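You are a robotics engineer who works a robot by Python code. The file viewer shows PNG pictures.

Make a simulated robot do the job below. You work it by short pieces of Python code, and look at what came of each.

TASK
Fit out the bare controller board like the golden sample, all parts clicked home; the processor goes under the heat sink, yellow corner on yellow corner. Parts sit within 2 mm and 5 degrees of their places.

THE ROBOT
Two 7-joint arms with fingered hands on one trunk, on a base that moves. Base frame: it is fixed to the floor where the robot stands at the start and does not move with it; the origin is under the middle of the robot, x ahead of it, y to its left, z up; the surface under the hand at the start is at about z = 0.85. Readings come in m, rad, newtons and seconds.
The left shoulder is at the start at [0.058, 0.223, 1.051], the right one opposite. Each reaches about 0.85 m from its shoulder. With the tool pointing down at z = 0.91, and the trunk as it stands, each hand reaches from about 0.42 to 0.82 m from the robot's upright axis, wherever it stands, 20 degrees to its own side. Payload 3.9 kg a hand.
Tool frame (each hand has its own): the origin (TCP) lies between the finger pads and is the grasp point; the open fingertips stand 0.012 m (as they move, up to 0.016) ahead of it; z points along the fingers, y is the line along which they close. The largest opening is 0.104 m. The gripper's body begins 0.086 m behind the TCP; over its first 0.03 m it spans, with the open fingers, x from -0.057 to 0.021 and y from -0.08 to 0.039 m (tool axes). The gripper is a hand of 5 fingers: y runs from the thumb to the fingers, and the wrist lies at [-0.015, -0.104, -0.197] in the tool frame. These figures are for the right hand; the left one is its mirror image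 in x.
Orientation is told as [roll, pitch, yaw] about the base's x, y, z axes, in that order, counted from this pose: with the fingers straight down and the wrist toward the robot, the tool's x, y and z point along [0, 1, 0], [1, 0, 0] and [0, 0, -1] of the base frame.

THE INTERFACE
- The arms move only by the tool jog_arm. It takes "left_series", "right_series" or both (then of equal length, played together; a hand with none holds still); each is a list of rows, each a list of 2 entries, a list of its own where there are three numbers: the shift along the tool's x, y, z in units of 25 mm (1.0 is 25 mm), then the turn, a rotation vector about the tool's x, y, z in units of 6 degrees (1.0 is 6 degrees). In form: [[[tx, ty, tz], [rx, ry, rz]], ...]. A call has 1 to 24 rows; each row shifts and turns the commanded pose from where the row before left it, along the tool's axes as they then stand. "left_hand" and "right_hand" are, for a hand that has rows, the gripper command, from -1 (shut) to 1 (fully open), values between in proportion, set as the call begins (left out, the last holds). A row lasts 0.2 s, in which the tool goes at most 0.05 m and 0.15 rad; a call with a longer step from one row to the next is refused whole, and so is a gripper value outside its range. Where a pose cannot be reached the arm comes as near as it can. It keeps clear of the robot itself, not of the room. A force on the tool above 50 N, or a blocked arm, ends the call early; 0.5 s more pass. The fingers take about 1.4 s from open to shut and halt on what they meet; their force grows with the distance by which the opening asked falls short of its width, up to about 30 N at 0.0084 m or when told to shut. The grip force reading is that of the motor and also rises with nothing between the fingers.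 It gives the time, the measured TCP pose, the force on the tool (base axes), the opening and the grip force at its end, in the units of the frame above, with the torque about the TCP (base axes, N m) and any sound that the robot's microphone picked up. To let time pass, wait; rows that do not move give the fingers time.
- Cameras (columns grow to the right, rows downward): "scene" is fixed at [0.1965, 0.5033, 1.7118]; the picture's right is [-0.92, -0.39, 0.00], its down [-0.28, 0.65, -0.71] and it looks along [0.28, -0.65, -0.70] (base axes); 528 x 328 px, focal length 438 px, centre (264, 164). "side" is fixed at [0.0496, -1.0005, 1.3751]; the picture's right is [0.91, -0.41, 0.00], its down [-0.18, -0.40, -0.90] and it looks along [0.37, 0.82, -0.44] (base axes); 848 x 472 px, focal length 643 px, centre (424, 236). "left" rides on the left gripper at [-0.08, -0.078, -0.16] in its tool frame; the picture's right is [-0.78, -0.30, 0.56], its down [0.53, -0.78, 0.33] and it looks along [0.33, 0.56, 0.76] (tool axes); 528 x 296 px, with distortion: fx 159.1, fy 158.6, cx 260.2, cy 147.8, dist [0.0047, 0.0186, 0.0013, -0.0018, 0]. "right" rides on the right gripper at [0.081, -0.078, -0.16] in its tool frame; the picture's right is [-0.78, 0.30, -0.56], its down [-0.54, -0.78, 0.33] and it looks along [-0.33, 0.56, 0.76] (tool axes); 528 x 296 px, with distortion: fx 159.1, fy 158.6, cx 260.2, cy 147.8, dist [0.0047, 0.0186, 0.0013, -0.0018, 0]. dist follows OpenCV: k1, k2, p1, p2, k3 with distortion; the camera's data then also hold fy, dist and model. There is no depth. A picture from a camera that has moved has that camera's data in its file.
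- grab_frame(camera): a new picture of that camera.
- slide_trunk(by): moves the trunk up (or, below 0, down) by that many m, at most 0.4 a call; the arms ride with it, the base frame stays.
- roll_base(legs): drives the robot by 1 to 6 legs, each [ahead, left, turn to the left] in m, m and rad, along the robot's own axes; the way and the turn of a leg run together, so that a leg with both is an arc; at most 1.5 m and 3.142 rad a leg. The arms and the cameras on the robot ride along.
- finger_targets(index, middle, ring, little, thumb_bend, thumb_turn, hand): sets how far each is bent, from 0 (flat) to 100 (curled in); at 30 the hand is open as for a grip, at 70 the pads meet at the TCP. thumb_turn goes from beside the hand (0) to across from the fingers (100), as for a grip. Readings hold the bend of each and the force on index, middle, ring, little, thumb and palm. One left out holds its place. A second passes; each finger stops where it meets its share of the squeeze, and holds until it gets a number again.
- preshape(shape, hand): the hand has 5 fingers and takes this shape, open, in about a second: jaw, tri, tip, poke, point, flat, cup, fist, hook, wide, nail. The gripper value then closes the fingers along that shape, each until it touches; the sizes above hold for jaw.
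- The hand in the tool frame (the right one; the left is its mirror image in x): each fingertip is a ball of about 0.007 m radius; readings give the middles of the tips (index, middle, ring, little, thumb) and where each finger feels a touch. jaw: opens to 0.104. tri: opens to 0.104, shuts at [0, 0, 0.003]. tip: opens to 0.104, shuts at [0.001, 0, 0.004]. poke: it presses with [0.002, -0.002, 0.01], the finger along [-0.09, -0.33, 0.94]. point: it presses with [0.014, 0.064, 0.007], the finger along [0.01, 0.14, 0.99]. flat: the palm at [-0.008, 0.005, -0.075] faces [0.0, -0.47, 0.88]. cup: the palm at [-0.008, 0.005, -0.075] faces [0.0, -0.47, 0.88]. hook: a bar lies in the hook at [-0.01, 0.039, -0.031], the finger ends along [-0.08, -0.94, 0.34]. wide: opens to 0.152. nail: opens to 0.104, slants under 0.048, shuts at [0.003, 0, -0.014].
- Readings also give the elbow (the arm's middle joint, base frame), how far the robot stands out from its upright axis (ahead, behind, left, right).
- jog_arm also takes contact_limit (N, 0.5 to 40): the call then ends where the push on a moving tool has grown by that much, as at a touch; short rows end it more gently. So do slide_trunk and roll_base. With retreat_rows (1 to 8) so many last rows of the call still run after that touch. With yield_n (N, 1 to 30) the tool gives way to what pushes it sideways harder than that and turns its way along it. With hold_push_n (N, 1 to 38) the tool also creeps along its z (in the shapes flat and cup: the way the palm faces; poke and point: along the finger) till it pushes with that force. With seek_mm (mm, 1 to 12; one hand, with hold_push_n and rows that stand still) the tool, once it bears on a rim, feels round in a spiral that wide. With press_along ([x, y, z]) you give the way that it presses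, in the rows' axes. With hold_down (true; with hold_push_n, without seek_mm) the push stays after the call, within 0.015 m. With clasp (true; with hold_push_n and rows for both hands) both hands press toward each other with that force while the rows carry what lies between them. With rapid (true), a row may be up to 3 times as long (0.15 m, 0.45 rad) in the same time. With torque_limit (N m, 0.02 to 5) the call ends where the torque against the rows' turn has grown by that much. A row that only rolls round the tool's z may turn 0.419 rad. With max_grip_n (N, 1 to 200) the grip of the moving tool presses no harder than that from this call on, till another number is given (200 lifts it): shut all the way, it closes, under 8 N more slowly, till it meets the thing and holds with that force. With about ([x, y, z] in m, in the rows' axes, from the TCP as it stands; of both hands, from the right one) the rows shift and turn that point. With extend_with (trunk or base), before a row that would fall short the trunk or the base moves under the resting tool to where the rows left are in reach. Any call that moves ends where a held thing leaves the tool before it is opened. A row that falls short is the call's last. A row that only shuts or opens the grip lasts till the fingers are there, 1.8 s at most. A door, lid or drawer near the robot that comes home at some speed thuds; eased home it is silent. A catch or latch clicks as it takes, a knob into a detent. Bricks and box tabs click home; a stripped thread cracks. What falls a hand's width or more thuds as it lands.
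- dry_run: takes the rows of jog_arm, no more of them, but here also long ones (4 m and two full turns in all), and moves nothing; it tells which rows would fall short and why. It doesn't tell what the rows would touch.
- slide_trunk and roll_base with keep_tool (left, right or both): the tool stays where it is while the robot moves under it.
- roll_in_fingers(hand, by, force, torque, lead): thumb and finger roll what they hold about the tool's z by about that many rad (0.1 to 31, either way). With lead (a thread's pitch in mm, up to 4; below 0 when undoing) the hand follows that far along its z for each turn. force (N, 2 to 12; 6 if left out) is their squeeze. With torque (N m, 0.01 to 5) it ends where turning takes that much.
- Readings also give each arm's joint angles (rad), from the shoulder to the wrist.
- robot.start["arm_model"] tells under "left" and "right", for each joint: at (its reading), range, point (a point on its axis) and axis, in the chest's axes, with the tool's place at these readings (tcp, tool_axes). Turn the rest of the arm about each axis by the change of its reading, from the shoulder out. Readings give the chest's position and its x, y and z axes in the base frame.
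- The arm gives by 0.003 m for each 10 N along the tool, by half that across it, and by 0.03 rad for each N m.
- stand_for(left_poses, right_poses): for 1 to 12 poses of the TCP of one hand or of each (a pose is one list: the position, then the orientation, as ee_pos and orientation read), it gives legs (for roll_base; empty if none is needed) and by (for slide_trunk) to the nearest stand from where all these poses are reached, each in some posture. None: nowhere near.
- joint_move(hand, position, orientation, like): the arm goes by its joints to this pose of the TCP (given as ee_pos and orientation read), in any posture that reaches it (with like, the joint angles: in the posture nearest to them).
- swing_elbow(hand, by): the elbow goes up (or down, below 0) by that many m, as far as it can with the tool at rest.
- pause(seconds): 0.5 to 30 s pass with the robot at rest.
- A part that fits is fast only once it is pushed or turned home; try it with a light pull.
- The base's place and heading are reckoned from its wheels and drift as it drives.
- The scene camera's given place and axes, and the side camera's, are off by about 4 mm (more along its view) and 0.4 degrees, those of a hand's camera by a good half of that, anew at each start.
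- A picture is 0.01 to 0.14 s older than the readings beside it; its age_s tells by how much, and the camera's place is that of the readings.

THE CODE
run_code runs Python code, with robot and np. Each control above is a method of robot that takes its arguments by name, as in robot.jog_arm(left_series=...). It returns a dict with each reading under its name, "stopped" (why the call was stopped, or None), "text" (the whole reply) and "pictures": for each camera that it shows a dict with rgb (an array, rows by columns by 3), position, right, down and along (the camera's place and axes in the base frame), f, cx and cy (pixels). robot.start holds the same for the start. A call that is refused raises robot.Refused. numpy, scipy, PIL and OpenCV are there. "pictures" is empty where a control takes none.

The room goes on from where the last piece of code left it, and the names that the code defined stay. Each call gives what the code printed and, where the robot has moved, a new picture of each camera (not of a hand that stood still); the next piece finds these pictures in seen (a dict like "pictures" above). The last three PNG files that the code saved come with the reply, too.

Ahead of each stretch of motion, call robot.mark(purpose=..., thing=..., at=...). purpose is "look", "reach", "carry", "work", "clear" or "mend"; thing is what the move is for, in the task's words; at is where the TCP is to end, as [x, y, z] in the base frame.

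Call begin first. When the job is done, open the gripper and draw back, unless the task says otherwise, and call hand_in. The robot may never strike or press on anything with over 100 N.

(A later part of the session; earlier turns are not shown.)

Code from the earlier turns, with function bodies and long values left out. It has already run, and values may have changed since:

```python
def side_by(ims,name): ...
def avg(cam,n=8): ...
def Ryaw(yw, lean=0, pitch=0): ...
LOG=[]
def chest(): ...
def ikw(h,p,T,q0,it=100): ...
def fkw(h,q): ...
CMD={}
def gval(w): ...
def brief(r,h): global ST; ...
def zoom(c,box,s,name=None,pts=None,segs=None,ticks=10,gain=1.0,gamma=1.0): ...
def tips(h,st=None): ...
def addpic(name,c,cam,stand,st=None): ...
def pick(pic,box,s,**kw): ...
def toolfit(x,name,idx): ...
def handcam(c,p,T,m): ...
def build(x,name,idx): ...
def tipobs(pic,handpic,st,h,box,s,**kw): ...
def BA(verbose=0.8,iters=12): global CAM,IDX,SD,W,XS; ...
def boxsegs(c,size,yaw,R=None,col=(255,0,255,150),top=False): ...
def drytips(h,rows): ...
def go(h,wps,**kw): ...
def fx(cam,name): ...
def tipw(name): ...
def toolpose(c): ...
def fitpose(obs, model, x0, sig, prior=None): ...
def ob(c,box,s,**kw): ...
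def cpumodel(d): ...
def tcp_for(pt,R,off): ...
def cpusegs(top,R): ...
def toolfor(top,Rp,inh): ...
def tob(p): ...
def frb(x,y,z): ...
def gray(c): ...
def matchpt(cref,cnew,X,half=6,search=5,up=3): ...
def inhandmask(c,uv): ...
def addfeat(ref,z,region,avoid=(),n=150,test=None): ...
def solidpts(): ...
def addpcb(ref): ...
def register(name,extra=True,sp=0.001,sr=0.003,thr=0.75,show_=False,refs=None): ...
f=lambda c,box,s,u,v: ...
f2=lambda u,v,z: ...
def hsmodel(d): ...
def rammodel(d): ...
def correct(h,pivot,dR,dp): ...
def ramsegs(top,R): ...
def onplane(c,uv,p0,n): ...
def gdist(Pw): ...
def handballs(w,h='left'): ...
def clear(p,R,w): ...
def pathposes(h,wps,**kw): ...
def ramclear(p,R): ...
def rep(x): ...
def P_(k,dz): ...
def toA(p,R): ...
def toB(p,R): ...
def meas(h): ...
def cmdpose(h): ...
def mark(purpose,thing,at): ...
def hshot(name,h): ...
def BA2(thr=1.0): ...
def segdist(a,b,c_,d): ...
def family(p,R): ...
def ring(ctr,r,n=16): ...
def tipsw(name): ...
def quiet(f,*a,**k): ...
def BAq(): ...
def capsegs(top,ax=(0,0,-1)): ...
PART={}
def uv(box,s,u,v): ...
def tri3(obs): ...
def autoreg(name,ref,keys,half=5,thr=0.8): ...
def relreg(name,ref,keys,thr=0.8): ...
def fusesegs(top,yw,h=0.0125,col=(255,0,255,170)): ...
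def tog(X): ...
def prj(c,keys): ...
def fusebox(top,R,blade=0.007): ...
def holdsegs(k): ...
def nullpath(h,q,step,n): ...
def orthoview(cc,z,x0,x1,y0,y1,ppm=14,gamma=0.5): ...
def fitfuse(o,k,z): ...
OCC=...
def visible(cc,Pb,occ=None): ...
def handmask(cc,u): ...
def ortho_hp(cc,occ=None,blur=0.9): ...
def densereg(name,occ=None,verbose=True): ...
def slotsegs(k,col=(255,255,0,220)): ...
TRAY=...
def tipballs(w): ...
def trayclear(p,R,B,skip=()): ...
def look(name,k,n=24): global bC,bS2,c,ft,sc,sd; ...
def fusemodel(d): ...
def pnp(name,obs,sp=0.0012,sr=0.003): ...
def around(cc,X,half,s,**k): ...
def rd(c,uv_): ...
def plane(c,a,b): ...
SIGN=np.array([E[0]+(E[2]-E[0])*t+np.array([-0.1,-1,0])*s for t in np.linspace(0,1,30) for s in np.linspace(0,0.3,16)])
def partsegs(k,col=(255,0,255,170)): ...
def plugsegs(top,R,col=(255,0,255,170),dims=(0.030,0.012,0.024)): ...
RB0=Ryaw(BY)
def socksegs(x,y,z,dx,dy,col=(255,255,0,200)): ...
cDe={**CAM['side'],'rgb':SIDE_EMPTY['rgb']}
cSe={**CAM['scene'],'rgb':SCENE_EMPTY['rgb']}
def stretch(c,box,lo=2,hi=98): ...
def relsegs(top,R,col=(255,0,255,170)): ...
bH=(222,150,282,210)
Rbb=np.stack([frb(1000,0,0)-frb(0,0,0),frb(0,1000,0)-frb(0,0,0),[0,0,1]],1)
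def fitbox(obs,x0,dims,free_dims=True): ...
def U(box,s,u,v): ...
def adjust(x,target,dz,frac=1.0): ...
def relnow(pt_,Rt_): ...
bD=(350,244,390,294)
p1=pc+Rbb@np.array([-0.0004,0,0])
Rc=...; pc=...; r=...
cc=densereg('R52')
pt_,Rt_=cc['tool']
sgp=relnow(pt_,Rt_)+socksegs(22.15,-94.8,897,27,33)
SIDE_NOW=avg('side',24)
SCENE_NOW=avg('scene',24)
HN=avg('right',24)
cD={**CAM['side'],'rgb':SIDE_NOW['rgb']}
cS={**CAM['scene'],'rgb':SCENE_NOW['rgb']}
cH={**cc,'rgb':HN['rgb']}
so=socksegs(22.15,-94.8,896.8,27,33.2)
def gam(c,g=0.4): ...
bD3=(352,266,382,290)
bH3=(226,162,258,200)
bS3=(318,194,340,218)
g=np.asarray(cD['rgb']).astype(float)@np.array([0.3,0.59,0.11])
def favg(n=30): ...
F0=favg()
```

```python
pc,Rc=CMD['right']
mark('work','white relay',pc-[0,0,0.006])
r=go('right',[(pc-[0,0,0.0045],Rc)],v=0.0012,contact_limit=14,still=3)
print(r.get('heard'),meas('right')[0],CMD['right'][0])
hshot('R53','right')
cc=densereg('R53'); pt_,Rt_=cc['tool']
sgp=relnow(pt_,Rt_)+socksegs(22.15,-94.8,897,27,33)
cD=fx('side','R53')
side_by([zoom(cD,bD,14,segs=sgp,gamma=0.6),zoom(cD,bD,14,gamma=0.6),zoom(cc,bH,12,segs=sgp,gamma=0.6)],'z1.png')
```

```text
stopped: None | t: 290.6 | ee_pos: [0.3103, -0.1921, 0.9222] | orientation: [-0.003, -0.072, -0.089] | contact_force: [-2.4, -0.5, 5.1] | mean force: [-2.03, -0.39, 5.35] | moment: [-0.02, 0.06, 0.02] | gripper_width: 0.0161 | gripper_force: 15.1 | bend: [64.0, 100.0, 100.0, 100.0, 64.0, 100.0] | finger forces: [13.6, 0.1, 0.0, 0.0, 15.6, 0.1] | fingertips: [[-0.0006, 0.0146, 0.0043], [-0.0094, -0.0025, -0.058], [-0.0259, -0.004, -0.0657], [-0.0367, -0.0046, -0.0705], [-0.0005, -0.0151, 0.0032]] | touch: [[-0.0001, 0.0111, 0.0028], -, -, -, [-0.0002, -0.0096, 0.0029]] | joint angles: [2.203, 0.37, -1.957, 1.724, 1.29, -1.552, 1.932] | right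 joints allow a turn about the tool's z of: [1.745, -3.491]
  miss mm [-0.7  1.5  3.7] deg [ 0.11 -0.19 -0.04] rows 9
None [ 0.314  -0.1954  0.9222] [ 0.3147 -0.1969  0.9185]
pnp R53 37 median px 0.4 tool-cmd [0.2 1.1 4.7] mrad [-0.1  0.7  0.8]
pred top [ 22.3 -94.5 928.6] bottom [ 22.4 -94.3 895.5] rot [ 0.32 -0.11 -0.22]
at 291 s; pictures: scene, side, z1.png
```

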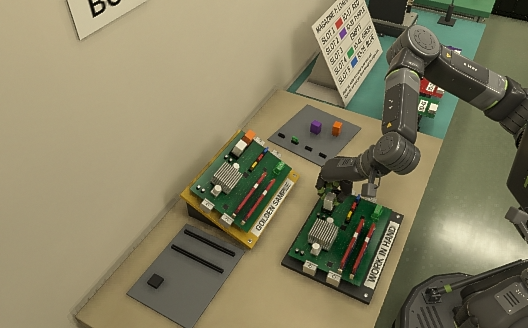

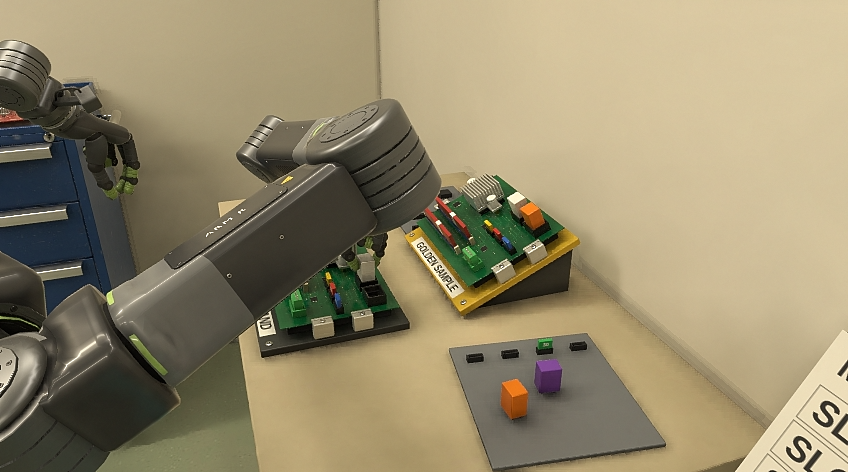

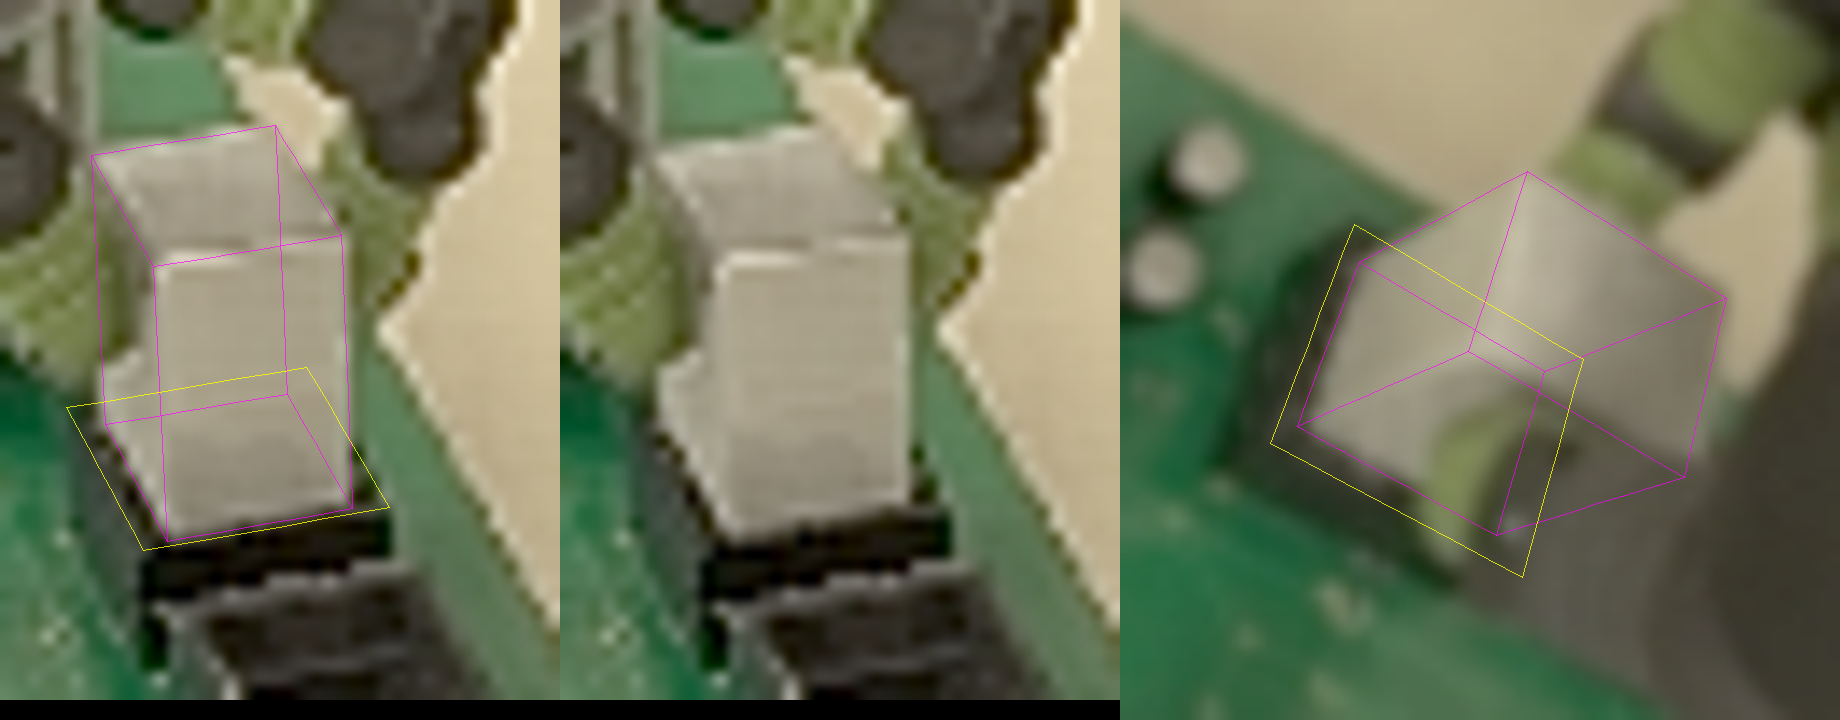

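```python
def pavg(n=8):
    F=[];M=[]
    for i in range(n):
        r_=robot.pause(seconds=0.5)
        F.append(r_['right_mean force'] if 'right_mean force' in r_ else r_['right_contact_force']); M.append(r_['right_moment'])
    F=np.array(F);M=np.array(M)
    print(r_['text'][:0], 'F',F.mean(0).round(2),'M',M.mean(0).round(3),'sd',M.std(0).round(3))
    return F.mean(0),M.mean(0),r_
F1,M1,r_=pavg(8)
print([l for l in r_['text'].split('\n') if l.startswith('right')])
print(type(LOG),len(LOG),type(LOG[-1]))
Ms=[]
for e in LOG:
    rr=e if isinstance(e,dict) else next((x for x in e if isinstance(x,dict)),None) if isinstance(e,(tuple,list)) else None
    if rr and 'right_moment' in rr and np.linalg.norm(rr['right_contact_force'])<1.5: Ms.append([rr['t']]+list(rr['right_moment']))
Ms=np.array(Ms); print(len(Ms)); print(Ms[-25:])
```

```text
F [-1.95 -0.51  5.32] M [0.014 0.042 0.008] sd [0.019 0.008 0.026]
['right_ee_pos: [0.3103, -0.1921, 0.9222]', 'right_orientation: [-0.003, -0.072, -0.089]', 'right_contact_force: [-1.7, -0.5, 5.4]', 'right_mean force: [-1.87, -0.49, 5.11]', 'right_moment: [-0.03, 0.03, 0.02]', 'right_gripper_width: 0.0154', 'right_gripper_force: 14.9', 'right_shape: tip', 'right_bend: [64.0, 100.0, 100.0, 100.0, 64.0, 100.0]', 'right_finger forces: [13.3, 0.0, 0.1, 0.0, 15.2, 0.0]', 'right_fingertips: [[-0.0006, 0.0146, 0.0043], [-0.0094, -0.0025, -0.058], [-0.0259, -0.004, -0.0657], [-0.0367, -0.0046, -0.0705], [-0.0005, -0.0151, 0.0032]]', 'right_touch: [[0.0002, 0.0116, 0.0037], -, -, -, [0.0, -0.0099, 0.0036]]', 'right_joint angles: [2.203, 0.37, -1.957, 1.724, 1.29, -1.552, 1.932]', 'right_elbow: [0.2275, -0.4921, 1.1798]']
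<class 'list'> 131 <class 'dict'>
100
[[214.     0.     0.    -0.02]
 [215.4    0.01  -0.02   0.01]
 [217.1    0.03   0.     0.  ]
 [221.7    0.02   0.01  -0.05]
 [230.2   -0.01  -0.01   0.02]
 [234.4    0.02   0.03  -0.01]
 [235.9   -0.02  -0.01   0.  ]
 [237.4    0.03   0.     0.01]
 [241.5    0.02  -0.01  -0.01]
 [249.9    0.     0.     0.  ]
 [249.9    0.     0.     0.  ]
 [253.6   -0.01  -0.03   0.02]
 [253.6   -0.01  -0.03   0.02]
 [256.3    0.02  -0.01   0.  ]
 [258.9    0.01  -0.02   0.04]
 [260.3   -0.01  -0.02   0.02]
 [265.    -0.01   0.02   0.01]
 [272.6   -0.02  -0.01  -0.01]
 [276.4   -0.01  -0.01  -0.01]
 [278.     0.     0.     0.01]
 [280.1   -0.05   0.01  -0.03]
 [281.4    0.02   0.01  -0.01]
 [285.3    0.02   0.01  -0.01]
 [286.9    0.01   0.04   0.02]
 [288.7   -0.03   0.05   0.01]]
at 295 s; pictures: scene, side
```

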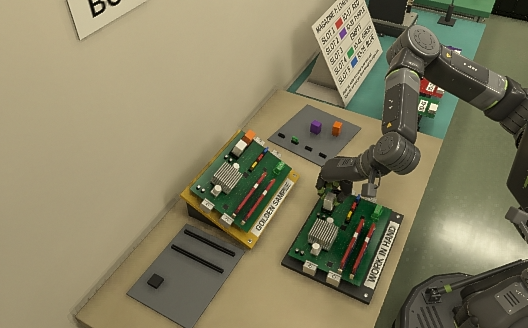

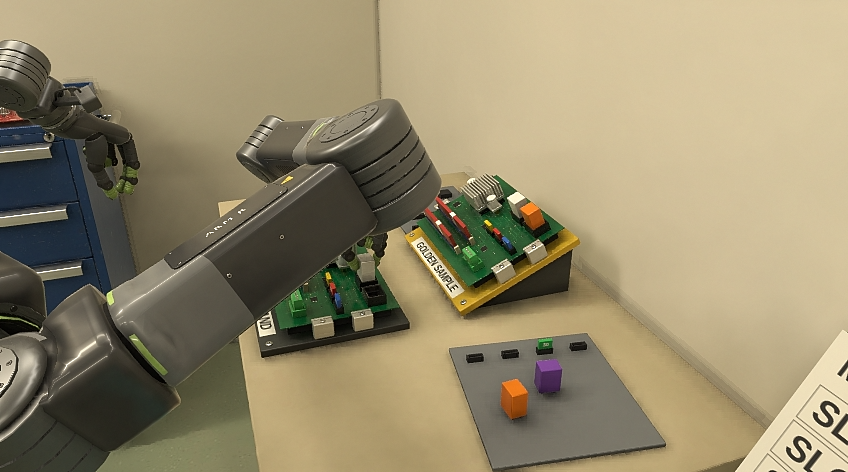

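```python
pc,Rc=CMD['right']
r=go('right',[(pc+[-0.0012,-0.0008,-0.0055],Rc)],v=0.0012,contact_limit=12,still=3)
print(r.get('heard'),meas('right')[0],CMD['right'][0])
hshot('R54','right')
cc=densereg('R54'); pt_,Rt_=cc['tool']
sgp=relnow(pt_,Rt_)+socksegs(22.15,-94.8,897,27,33)
cD=fx('side','R54')
side_by([zoom(cD,bD,14,segs=sgp,gamma=0.6),zoom(cD,bD,14,gamma=0.6),zoom(cc,bH,12,segs=sgp,gamma=0.6)],'z1.png')
```

```text
stopped: None | t: 296.8 | ee_pos: [0.31, -0.1947, 0.9208] | orientation: [-0.001, -0.076, -0.089] | contact_force: [-0.6, 1.0, 11.9] | mean force: [-0.87, 0.3, 11.88] | moment: [0.03, 0.01, 0.01] | gripper_width: 0.0155 | gripper_force: 14.5 | bend: [64.0, 100.0, 100.0, 100.0, 64.0, 100.0] | finger forces: [14.9, 0.1, 0.0, 0.1, 15.4, 0.0] | fingertips: [[-0.0006, 0.0146, 0.0043], [-0.0094, -0.0025, -0.058], [-0.0259, -0.004, -0.0657], [-0.0367, -0.0046, -0.0705], [0.0011, -0.0154, 0.0032]] | touch: [[-0.0001, 0.0106, 0.0049], -, -, -, [0.0006, -0.0101, 0.0033]] | joint angles: [2.199, 0.374, -1.958, 1.735, 1.279, -1.552, 1.944] | right joints allow a turn about the tool's z of: [1.745, -3.84]
  miss mm [ 0.2 -0.3  7.8] deg [ 0.2  -0.43 -0.03] rows 10
None [ 0.3137 -0.198   0.9208] [ 0.3135 -0.1977  0.913 ]
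pnp R54 39 median px 0.39 tool-cmd [0.8 0.7 7.7] mrad [-0.4  0.8  1.1]
pred top [ 21.9 -95.7 926.1] bottom [ 22.1 -95.5 893. ] rot [ 0.44 -0.39 -0.22]
at 297 s; pictures: scene, side, z1.png
```

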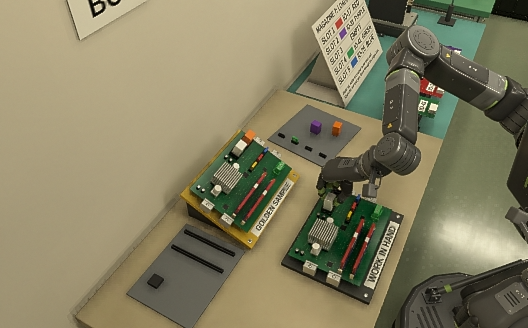

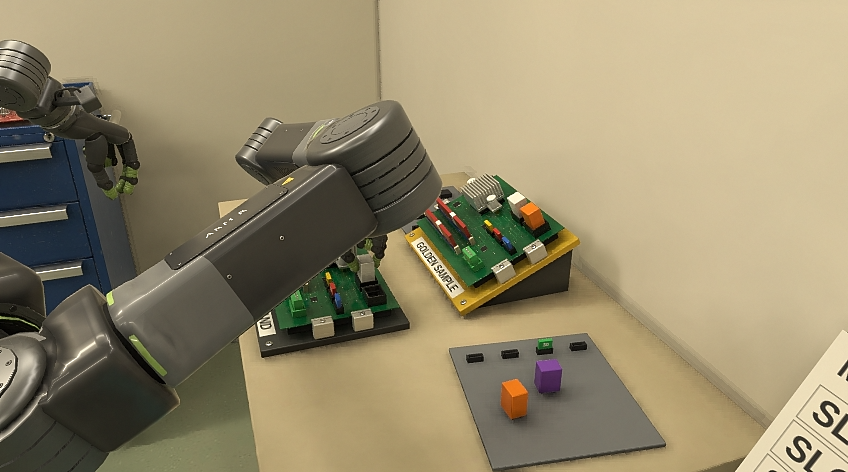

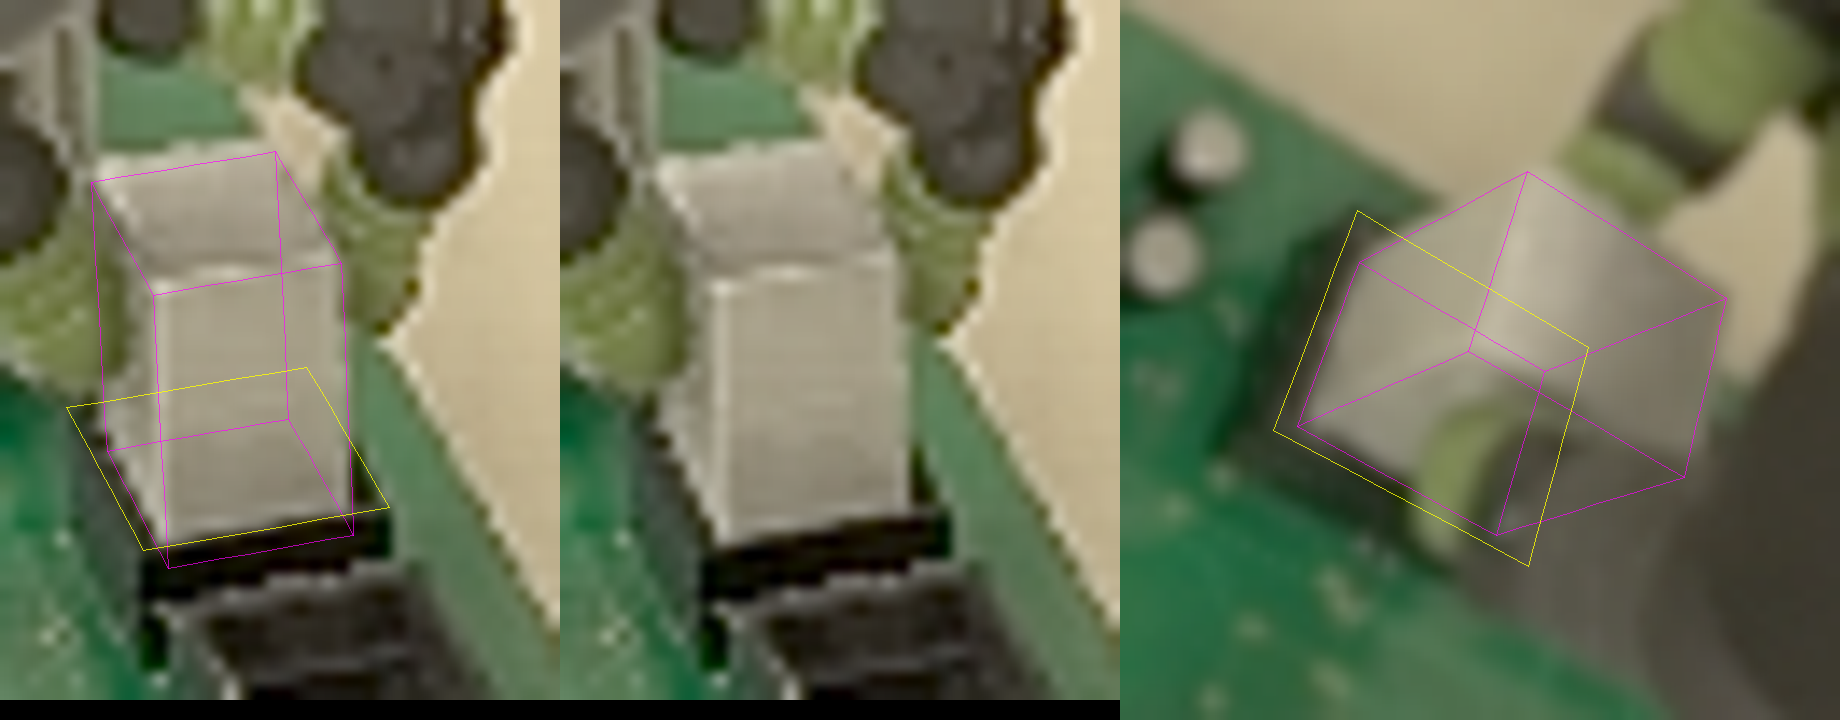

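```python
pc,Rc=CMD['right']
r=go('right',[(pc+[0,0.0003,-0.0065],Rc)],v=0.0012,contact_limit=11,still=3,grip=-1,max_grip_n=20)
print(r.get('heard'),meas('right')[0],CMD['right'][0])
hshot('R55','right')
cc=densereg('R55'); pt_,Rt_=cc['tool']
sgp=relnow(pt_,Rt_)+socksegs(22.15,-94.8,897,27,33)
cD=fx('side','R55')
side_by([zoom(cD,bD,14,segs=sgp,gamma=0.6),zoom(cD,bD,14,gamma=0.6),zoom(cc,bH,12,segs=sgp,gamma=0.6)],'z1.png')
```

```text
stopped: None | t: 299.2 | ee_pos: [0.3105, -0.1923, 0.9152] | orientation: [0.0, -0.078, -0.089] | contact_force: [-0.7, -0.3, 14.1] | mean force: [-0.79, 0.25, 14.47] | moment: [-0.01, 0.02, 0.03] | gripper_width: 0.0154 | gripper_force: 20.3 | bend: [63.0, 100.0, 100.0, 100.0, 64.0, 100.0] | finger forces: [21.0, 0.1, 0.1, 0.1, 21.7, 0.0] | fingertips: [[-0.0006, 0.0146, 0.0043], [-0.0094, -0.0025, -0.058], [-0.0259, -0.004, -0.0657], [-0.0367, -0.0046, -0.0705], [0.0003, -0.0145, 0.0042]] | touch: [[-0.0004, 0.0109, 0.0038], -, -, -, [0.0011, -0.01, 0.003]] | joint angles: [2.189, 0.37, -1.962, 1.735, 1.271, -1.548, 1.953] | right joints allow a turn about the tool's z of: [1.745, -4.014] | heard: snap
  miss mm [0.7 1.8 8.7] deg [ 0.25 -0.55 -0.02] rows 11
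snap [ 0.3142 -0.1956  0.9152] [ 0.3135 -0.1974  0.9065]
pnp R55 33 median px 0.31 tool-cmd [0.5 1.1 9.8] mrad [ 0.2  0.6 -1.7]
pred top [ 21.5 -95.1 921.7] bottom [ 21.8 -94.8 888.6] rot [ 0.55 -0.5  -0.45]
at 299 s; pictures: scene, right, side, z1.png
```

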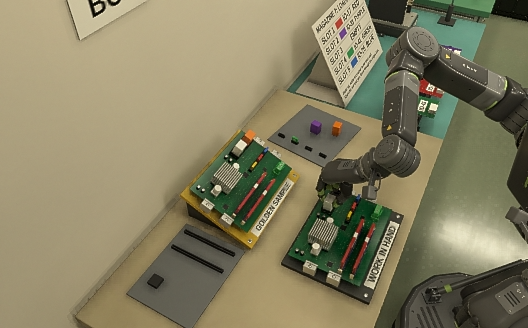

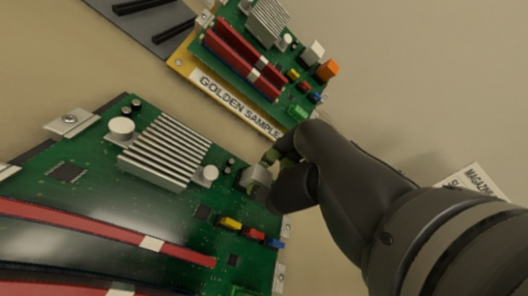

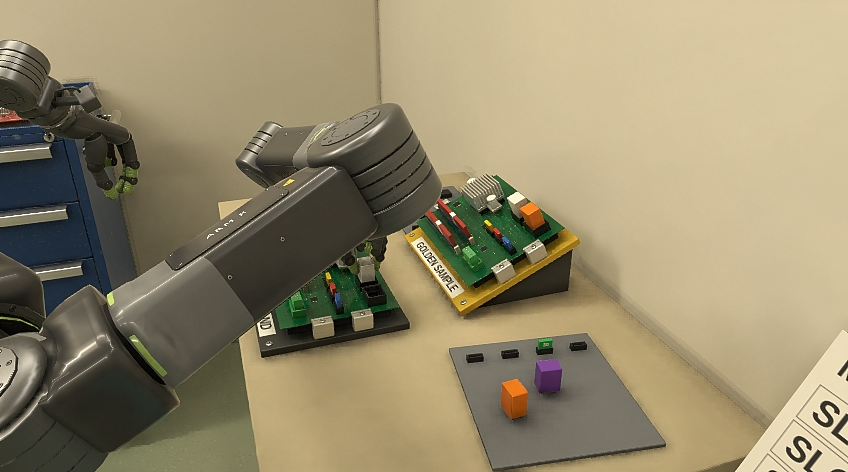

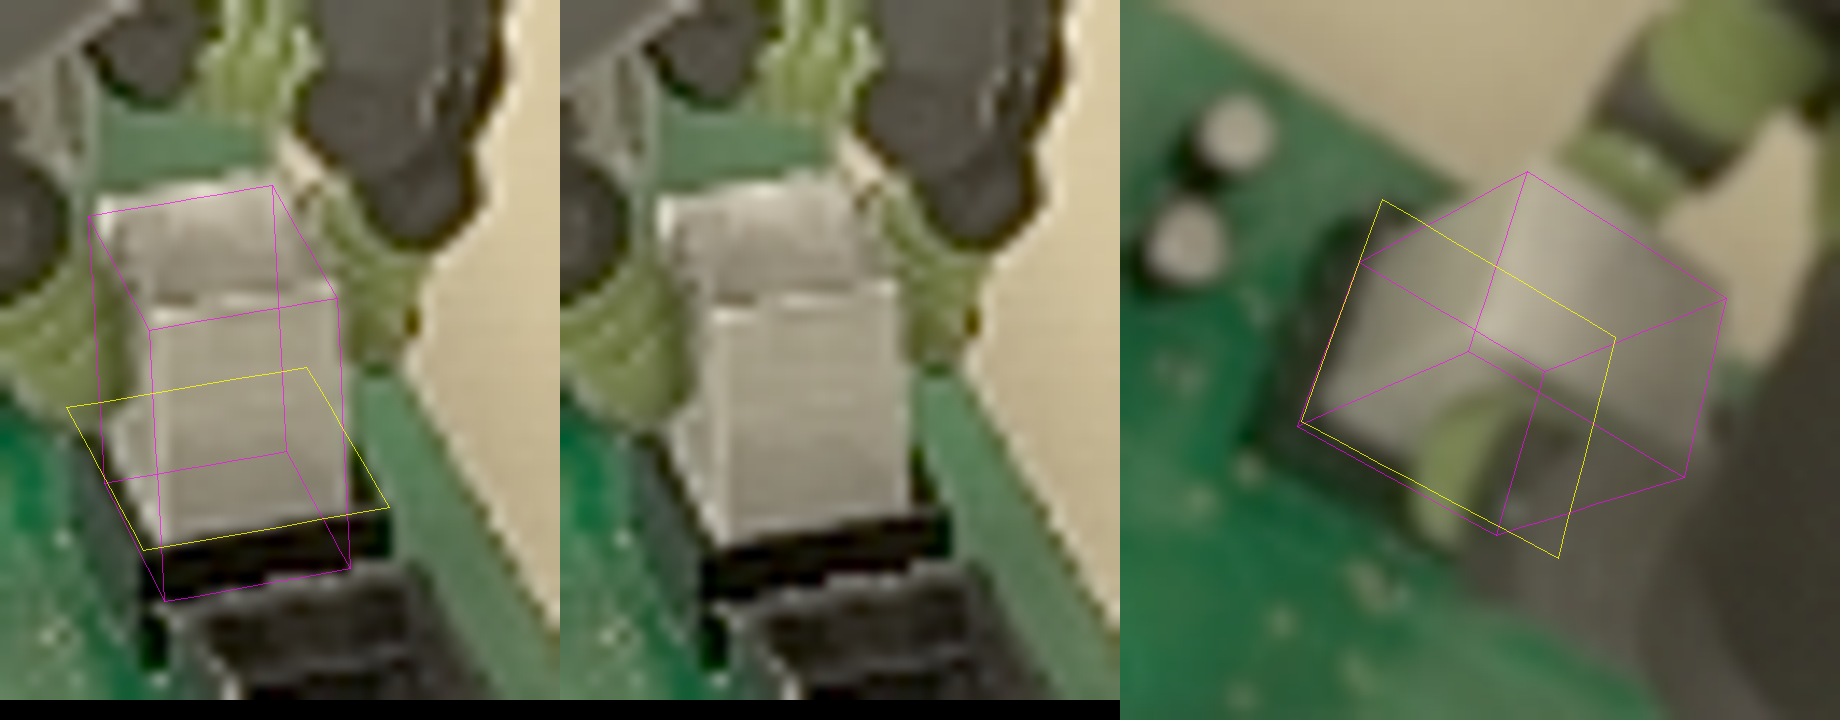

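```python
pc,Rc=CMD['right']
r=go('right',[(np.array([pc[0],pc[1],0.9185]),Rc)],v=0.003,still=3)
print(r.get('heard'),meas('right')[0],CMD['right'][0])
hshot('R56','right')
cc=densereg('R56'); pt_,Rt_=cc['tool']
sgp=relsegs(frb(22.15,-94.8,923),RB0)+socksegs(22.15,-94.8,897,27,33)
cD=fx('side','R56')
side_by([zoom(cD,bD,14,segs=sgp,gamma=0.6),zoom(cD,bD,14,gamma=0.6),zoom(cc,bH,12,segs=sgp,gamma=0.6)],'z1.png')
```

```text
stopped: None | t: 301.1 | ee_pos: [0.3099, -0.1936, 0.9168] | orientation: [-0.006, -0.07, -0.091] | contact_force: [2.1, 1.3, -5.2] | mean force: [2.0, 2.03, -4.57] | moment: [-0.04, -0.03, -0.02] | gripper_width: 0.0155 | gripper_force: 19.8 | bend: [64.0, 100.0, 100.0, 100.0, 64.0, 100.0] | finger forces: [19.0, 0.0, 0.1, 0.0, 17.5, 0.1] | fingertips: [[0.0014, 0.0156, 0.004], [-0.0094, -0.0025, -0.058], [-0.0259, -0.004, -0.0657], [-0.0367, -0.0046, -0.0705], [0.001, -0.0147, 0.0034]] | touch: [[0.0008, 0.011, 0.0036], -, -, -, [0.002, -0.01, 0.0033]] | joint angles: [2.194, 0.374, -1.955, 1.738, 1.281, -1.559, 1.946] | right joints allow a turn about the tool's z of: [1.745, -3.491]
  miss mm [ 0.1  0.5 -1.7] deg [-0.05 -0.06 -0.16] rows 9
None [ 0.3136 -0.1969  0.9168] [ 0.3135 -0.1974  0.9185]
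pnp R56 35 median px 0.35 tool-cmd [ 0.9  0.4 -1.2] mrad [-0.9  1.2  3.3]
at 301 s; pictures: scene, side, z1.png
```

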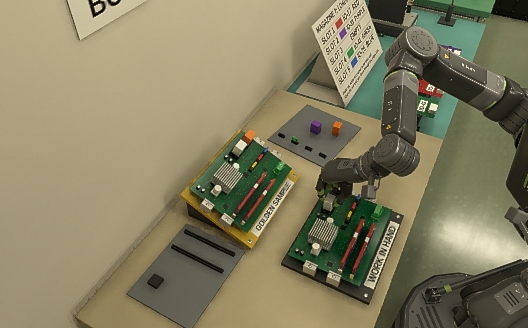

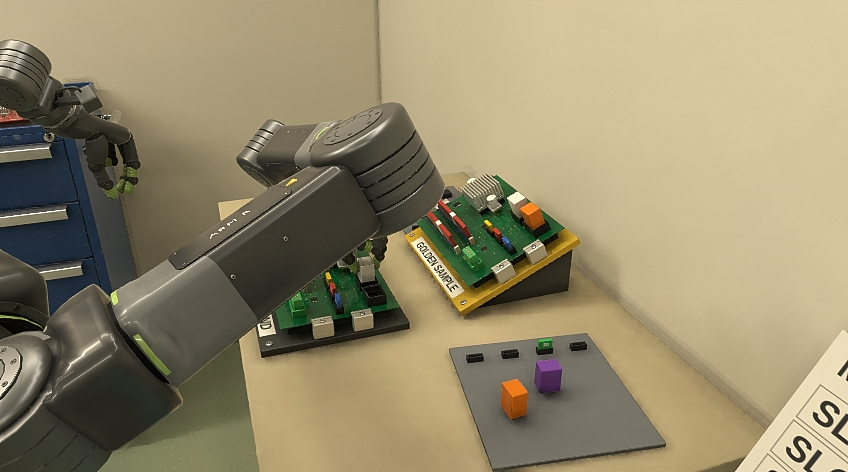

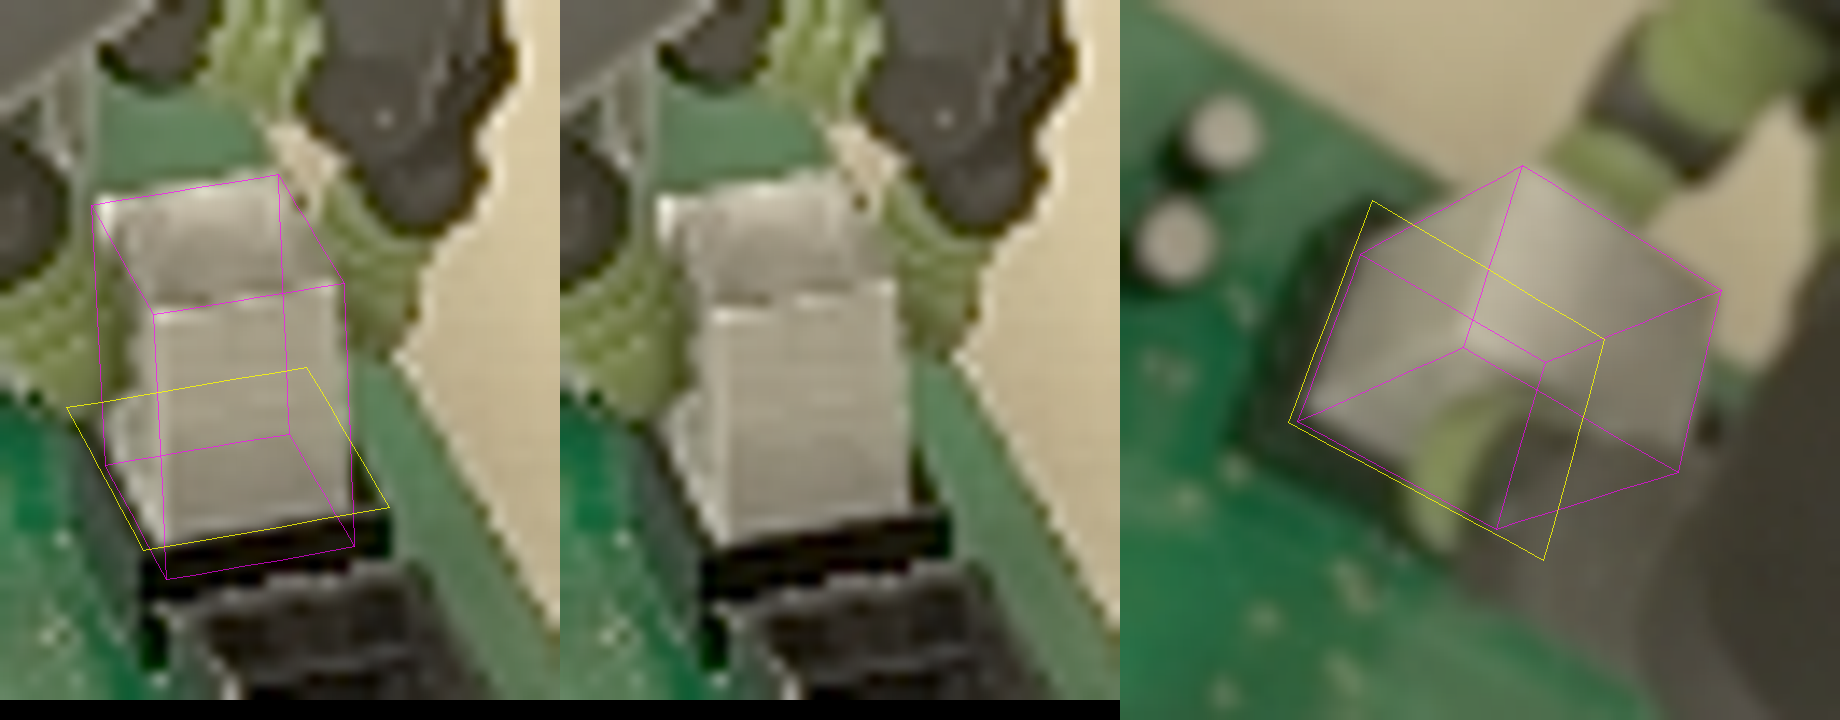

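```python
TRAY.pop('white',None)
OCC.append(((11,33),(-109,-81),924))
c=PART['orange']['c']; yw=PART['orange']['yaw']
Rg=Ryaw(yw-1,-3.8)
pg=c+np.array([0,0,-0.0055])-Rg[:,0]*0.0005-Rg[:,1]*0.001
for w_ in [0.030,0.033]:
    B=tipballs(w_); print(w_,trayclear(pg,Rg,B))
pc,Rc=CMD['right']
wps=[(pc+[0,0,0.034],Rc),(np.array([0.347,-0.36,0.955]),Ryaw(-5.5,-3.8)),(pg+[-0.002,0.008,0.052],Rg),(pg+[0,0,0.028],Rg)]
go('right',wps+[(pg,Rg)],v=0.04,w=0.13,dry=True)
```

```text
0.03 {'purple': 10.7, 'orange': 3.2, 'fG': 96.1}
0.033 {'purple': 9.8, 'orange': 4.7, 'fG': 95.6}
every row is in reach
right fingertips at the last pose, as now bent (base frame): [[0.394, -0.506, 0.886], [0.372, -0.515, 0.947], [0.369, -0.532, 0.955], [0.367, -0.543, 0.958], [0.364, -0.504, 0.885]]
at 301 s; pictures: scene, side
```

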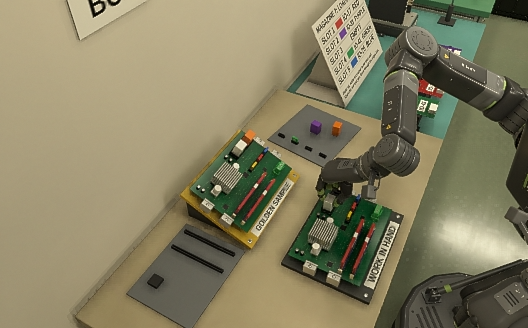

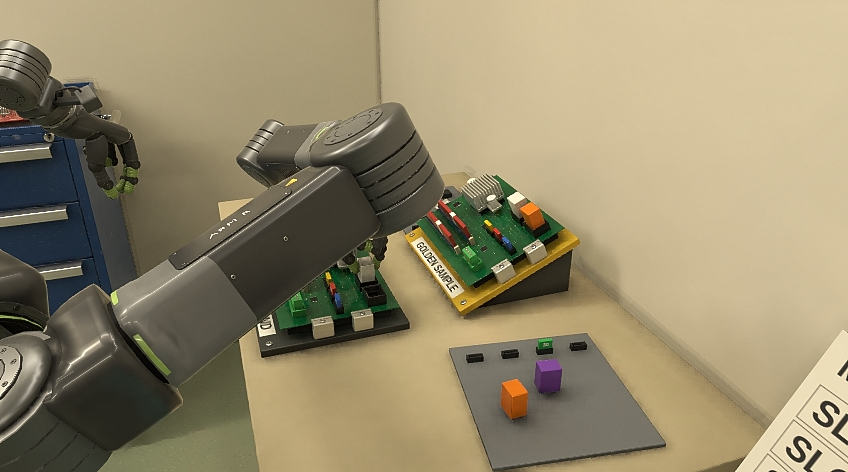

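```python
pc,Rc=CMD['right']
mark('clear','white relay',pc+[0,0,0.03])
r=go('right',[(pc-[0,0,0.001],Rc)],n=2,grip=gval(0.033),still=1)
mark('reach','orange relay',pg)
r=go('right',wps,v=0.04,w=0.13,still=1)
hshot('R57','right')
print(meas('right'))
cc=CAM['R57']; tw=tipsw('R57'); print(tw,(tw['i']+tw['t'])/2)
sg=sum([partsegs(k) for k in ['purple','orange']],[])
rg=ring(tw['i'],0.0075)+ring(tw['t'],0.0075)
cS=fx('scene','R57')
side_by([around(cS,PART['orange']['c'],26,14,segs=sg+rg),around(cS,PART['orange']['c'],26,14)],'z2.png')
side_by([around(cc,PART['orange']['c'],45,9,segs=sg+rg),around(cc,PART['orange']['c'],45,9)],'z1.png')
```

```text
stopped: None | t: 303.6 | ee_pos: [0.311, -0.1944, 0.9175] | orientation: [-0.005, -0.07, -0.09] | contact_force: [-0.8, -0.2, 0.6] | moment: [-0.01, -0.03, -0.02] | gripper_width: 0.0351 | gripper_force: 0.1 | bend: [57.0, 93.0, 95.0, 96.0, 56.0, 100.0] | finger forces: [0.0, 0.1, 0.0, 0.1, 0.0, 0.0] | fingertips: [[-0.0001, 0.0239, 0.0044], [-0.0086, -0.0047, -0.0483], [-0.0245, -0.007, -0.0556], [-0.0361, -0.0077, -0.0616], [0.0, -0.0254, 0.0032]] | joint angles: [2.194, 0.374, -1.951, 1.735, 1.281, -1.559, 1.941] | right joints allow a turn about the tool's z of: [1.745, -3.491]
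  miss mm [ 1.2 -0.3  0. ] deg [ 0.01 -0.06 -0.1 ] rows 3
stopped: None | t: 307.0 | ee_pos: [0.3783, -0.5076, 0.9147] | orientation: [0.003, -0.064, -0.07] | contact_force: [0.5, -0.2, -0.1] | moment: [0.0, 0.01, 0.04] | gripper_width: 0.0351 | gripper_force: 0.1 | bend: [57.0, 93.0, 95.0, 96.0, 56.0, 100.0] | finger forces: [0.0, 0.1, 0.0, 0.0, 0.0, 0.1] | fingertips: [[-0.0001, 0.0239, 0.0044], [-0.0086, -0.0047, -0.0483], [-0.0245, -0.007, -0.0556], [-0.0361, -0.0077, -0.0616], [0.0, -0.0254, 0.0032]] | joint angles: [2.358, 1.41, -2.04, 2.142, 1.04, -1.456, 1.33] | right joints allow a turn about the tool's z of: [1.92, -3.84]
  miss mm [-0.8 -1.3 -2.4] deg [0.18 0.12 0.12] rows 13
(array([ 0.3776, -0.5119,  0.9147]), array([[ 0.0839,  0.9944,  0.064 ],
       [ 0.9965, -0.0839, -0.0024],
       [ 0.003 ,  0.064 , -0.9979]]))
{'i': array([ 0.402 , -0.5132,  0.9131]), 't': array([ 0.3529, -0.509 ,  0.9112])} [ 0.3775 -0.5111  0.9122]
at 307 s; pictures: scene, right, side, z2.png, z1.png
```

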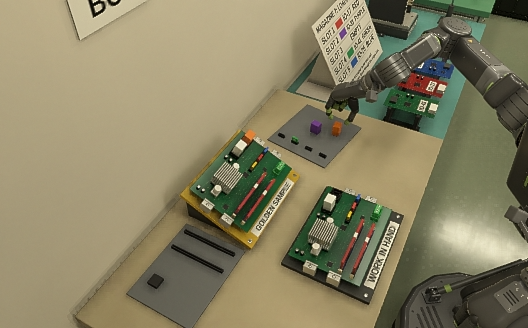

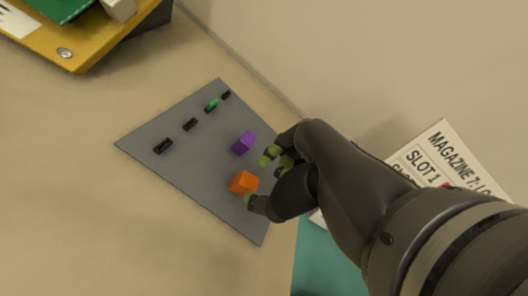

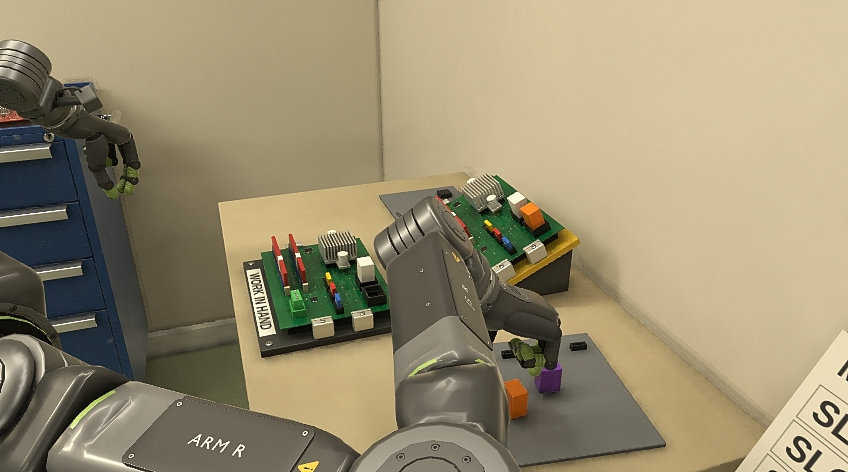

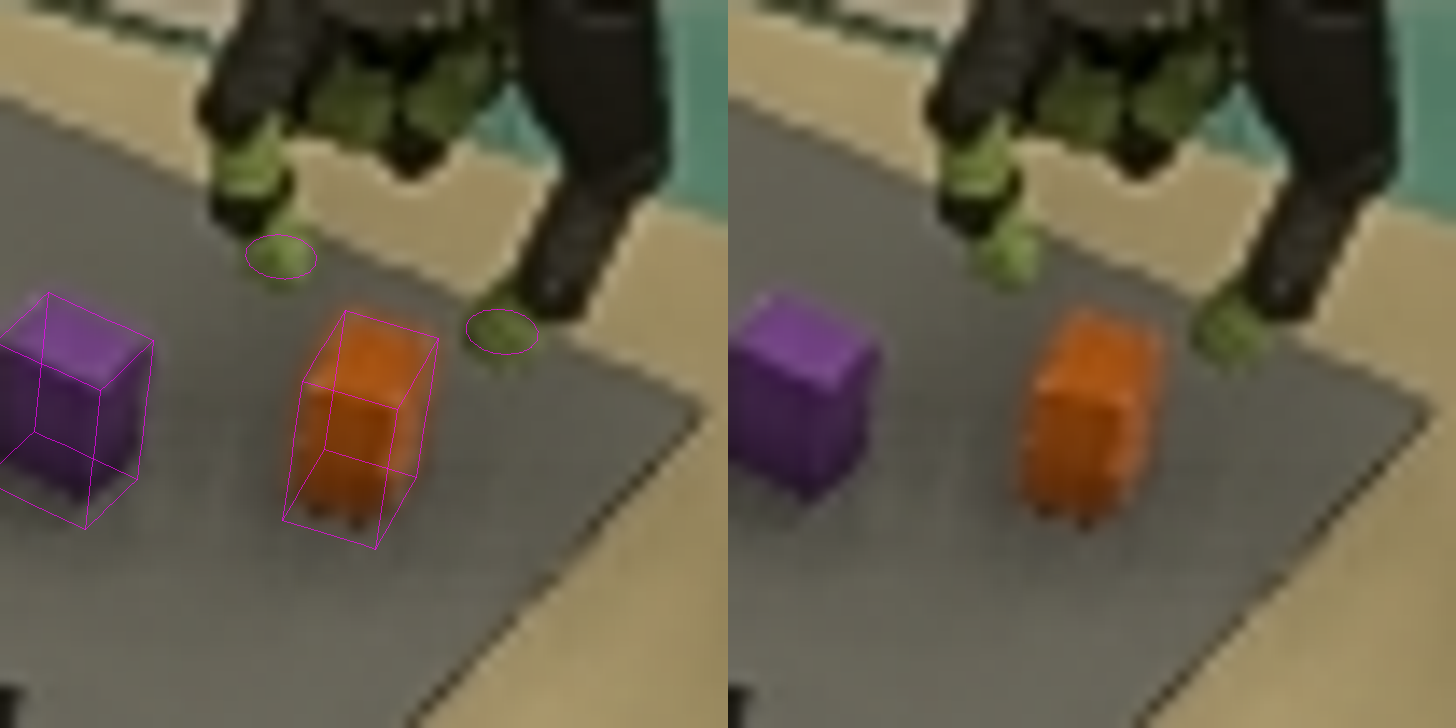

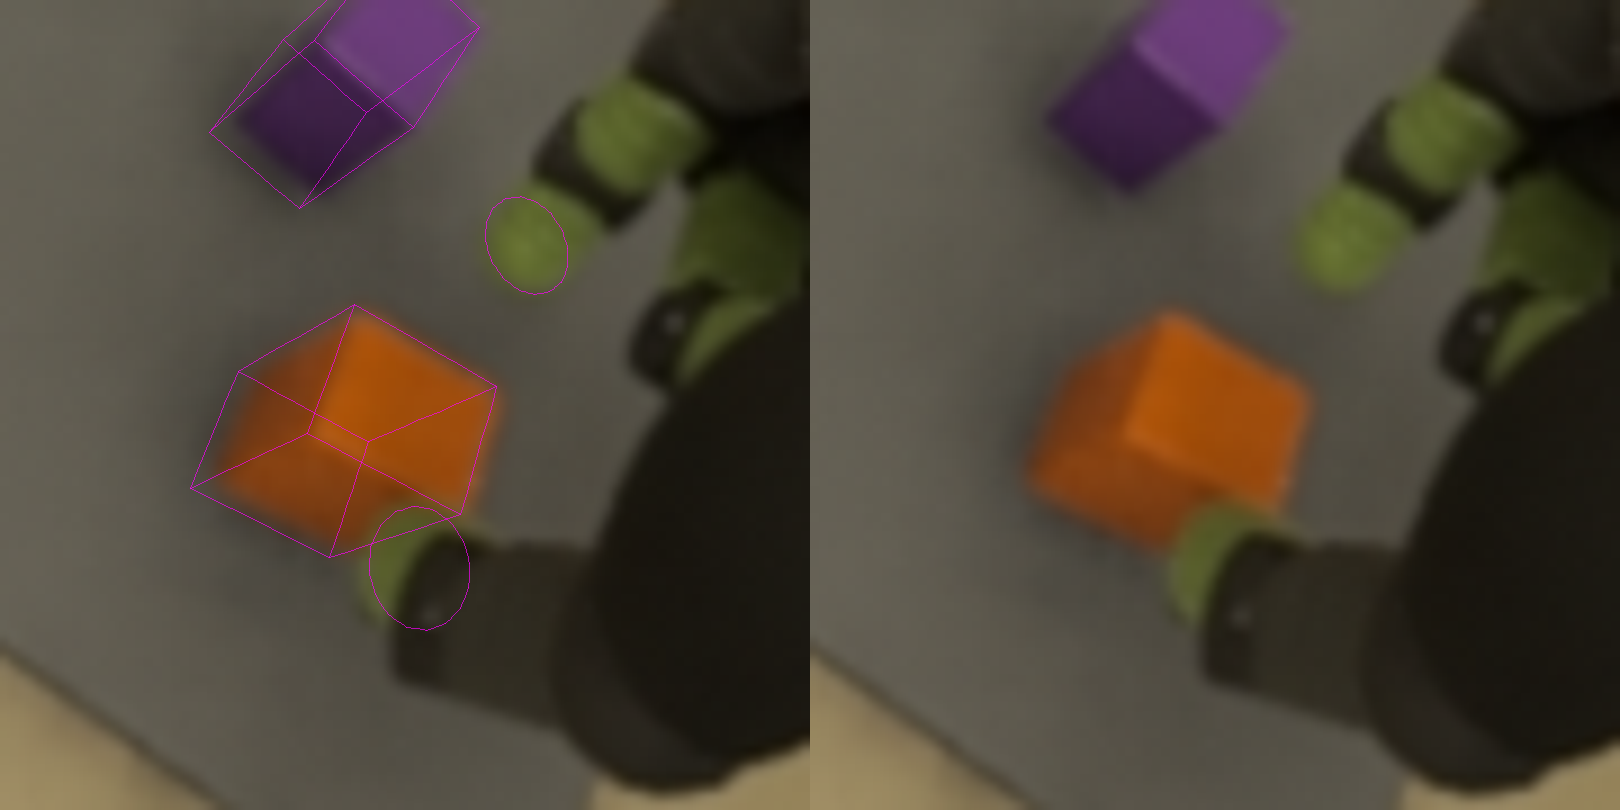

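```python
print(ST['right_elbow'],toA(np.array(ST['right_elbow']),np.eye(3))[0])
q=np.array(ST['right_joint angles'])
for p in [CMD['right'][0],pg]:
    pB,RB=toB(p,Rg); o=ikw('right',pB,RB,q); q=o[0] if isinstance(o,tuple) else o
    JA=np.array([toA(j,np.eye(3))[0] for j in fkw('right',q)[2]]); print(JA.round(3),[np.linalg.norm(SIGN-j,axis=1).min().round(3) for j in JA[3:]])
cSn=fx('scene','R57'); zoom(cSn,(330,0,528,150),6,'z1.png');
```

```text
[0.1451, -0.7923, 1.0838] [ 0.1403 -0.7932  1.0838]
[[-0.107 -0.485  1.05 ]
 [-0.072 -0.545  1.051]
 [-0.013 -0.623  1.056]
 [ 0.142 -0.792  1.074]
 [ 0.192 -0.708  1.086]
 [ 0.26  -0.515  1.107]
 [ 0.296 -0.518  1.065]] [np.float64(0.35), np.float64(0.32), np.float64(0.348), np.float64(0.307)]
[[-0.107 -0.485  1.05 ]
 [-0.072 -0.545  1.051]
 [-0.013 -0.623  1.054]
 [ 0.141 -0.794  1.065]
 [ 0.192 -0.709  1.07 ]
 [ 0.26  -0.515  1.079]
 [ 0.296 -0.518  1.037]] [np.float64(0.346), np.float64(0.312), np.float64(0.337), np.float64(0.296)]
at 307 s; pictures: z1.png
```

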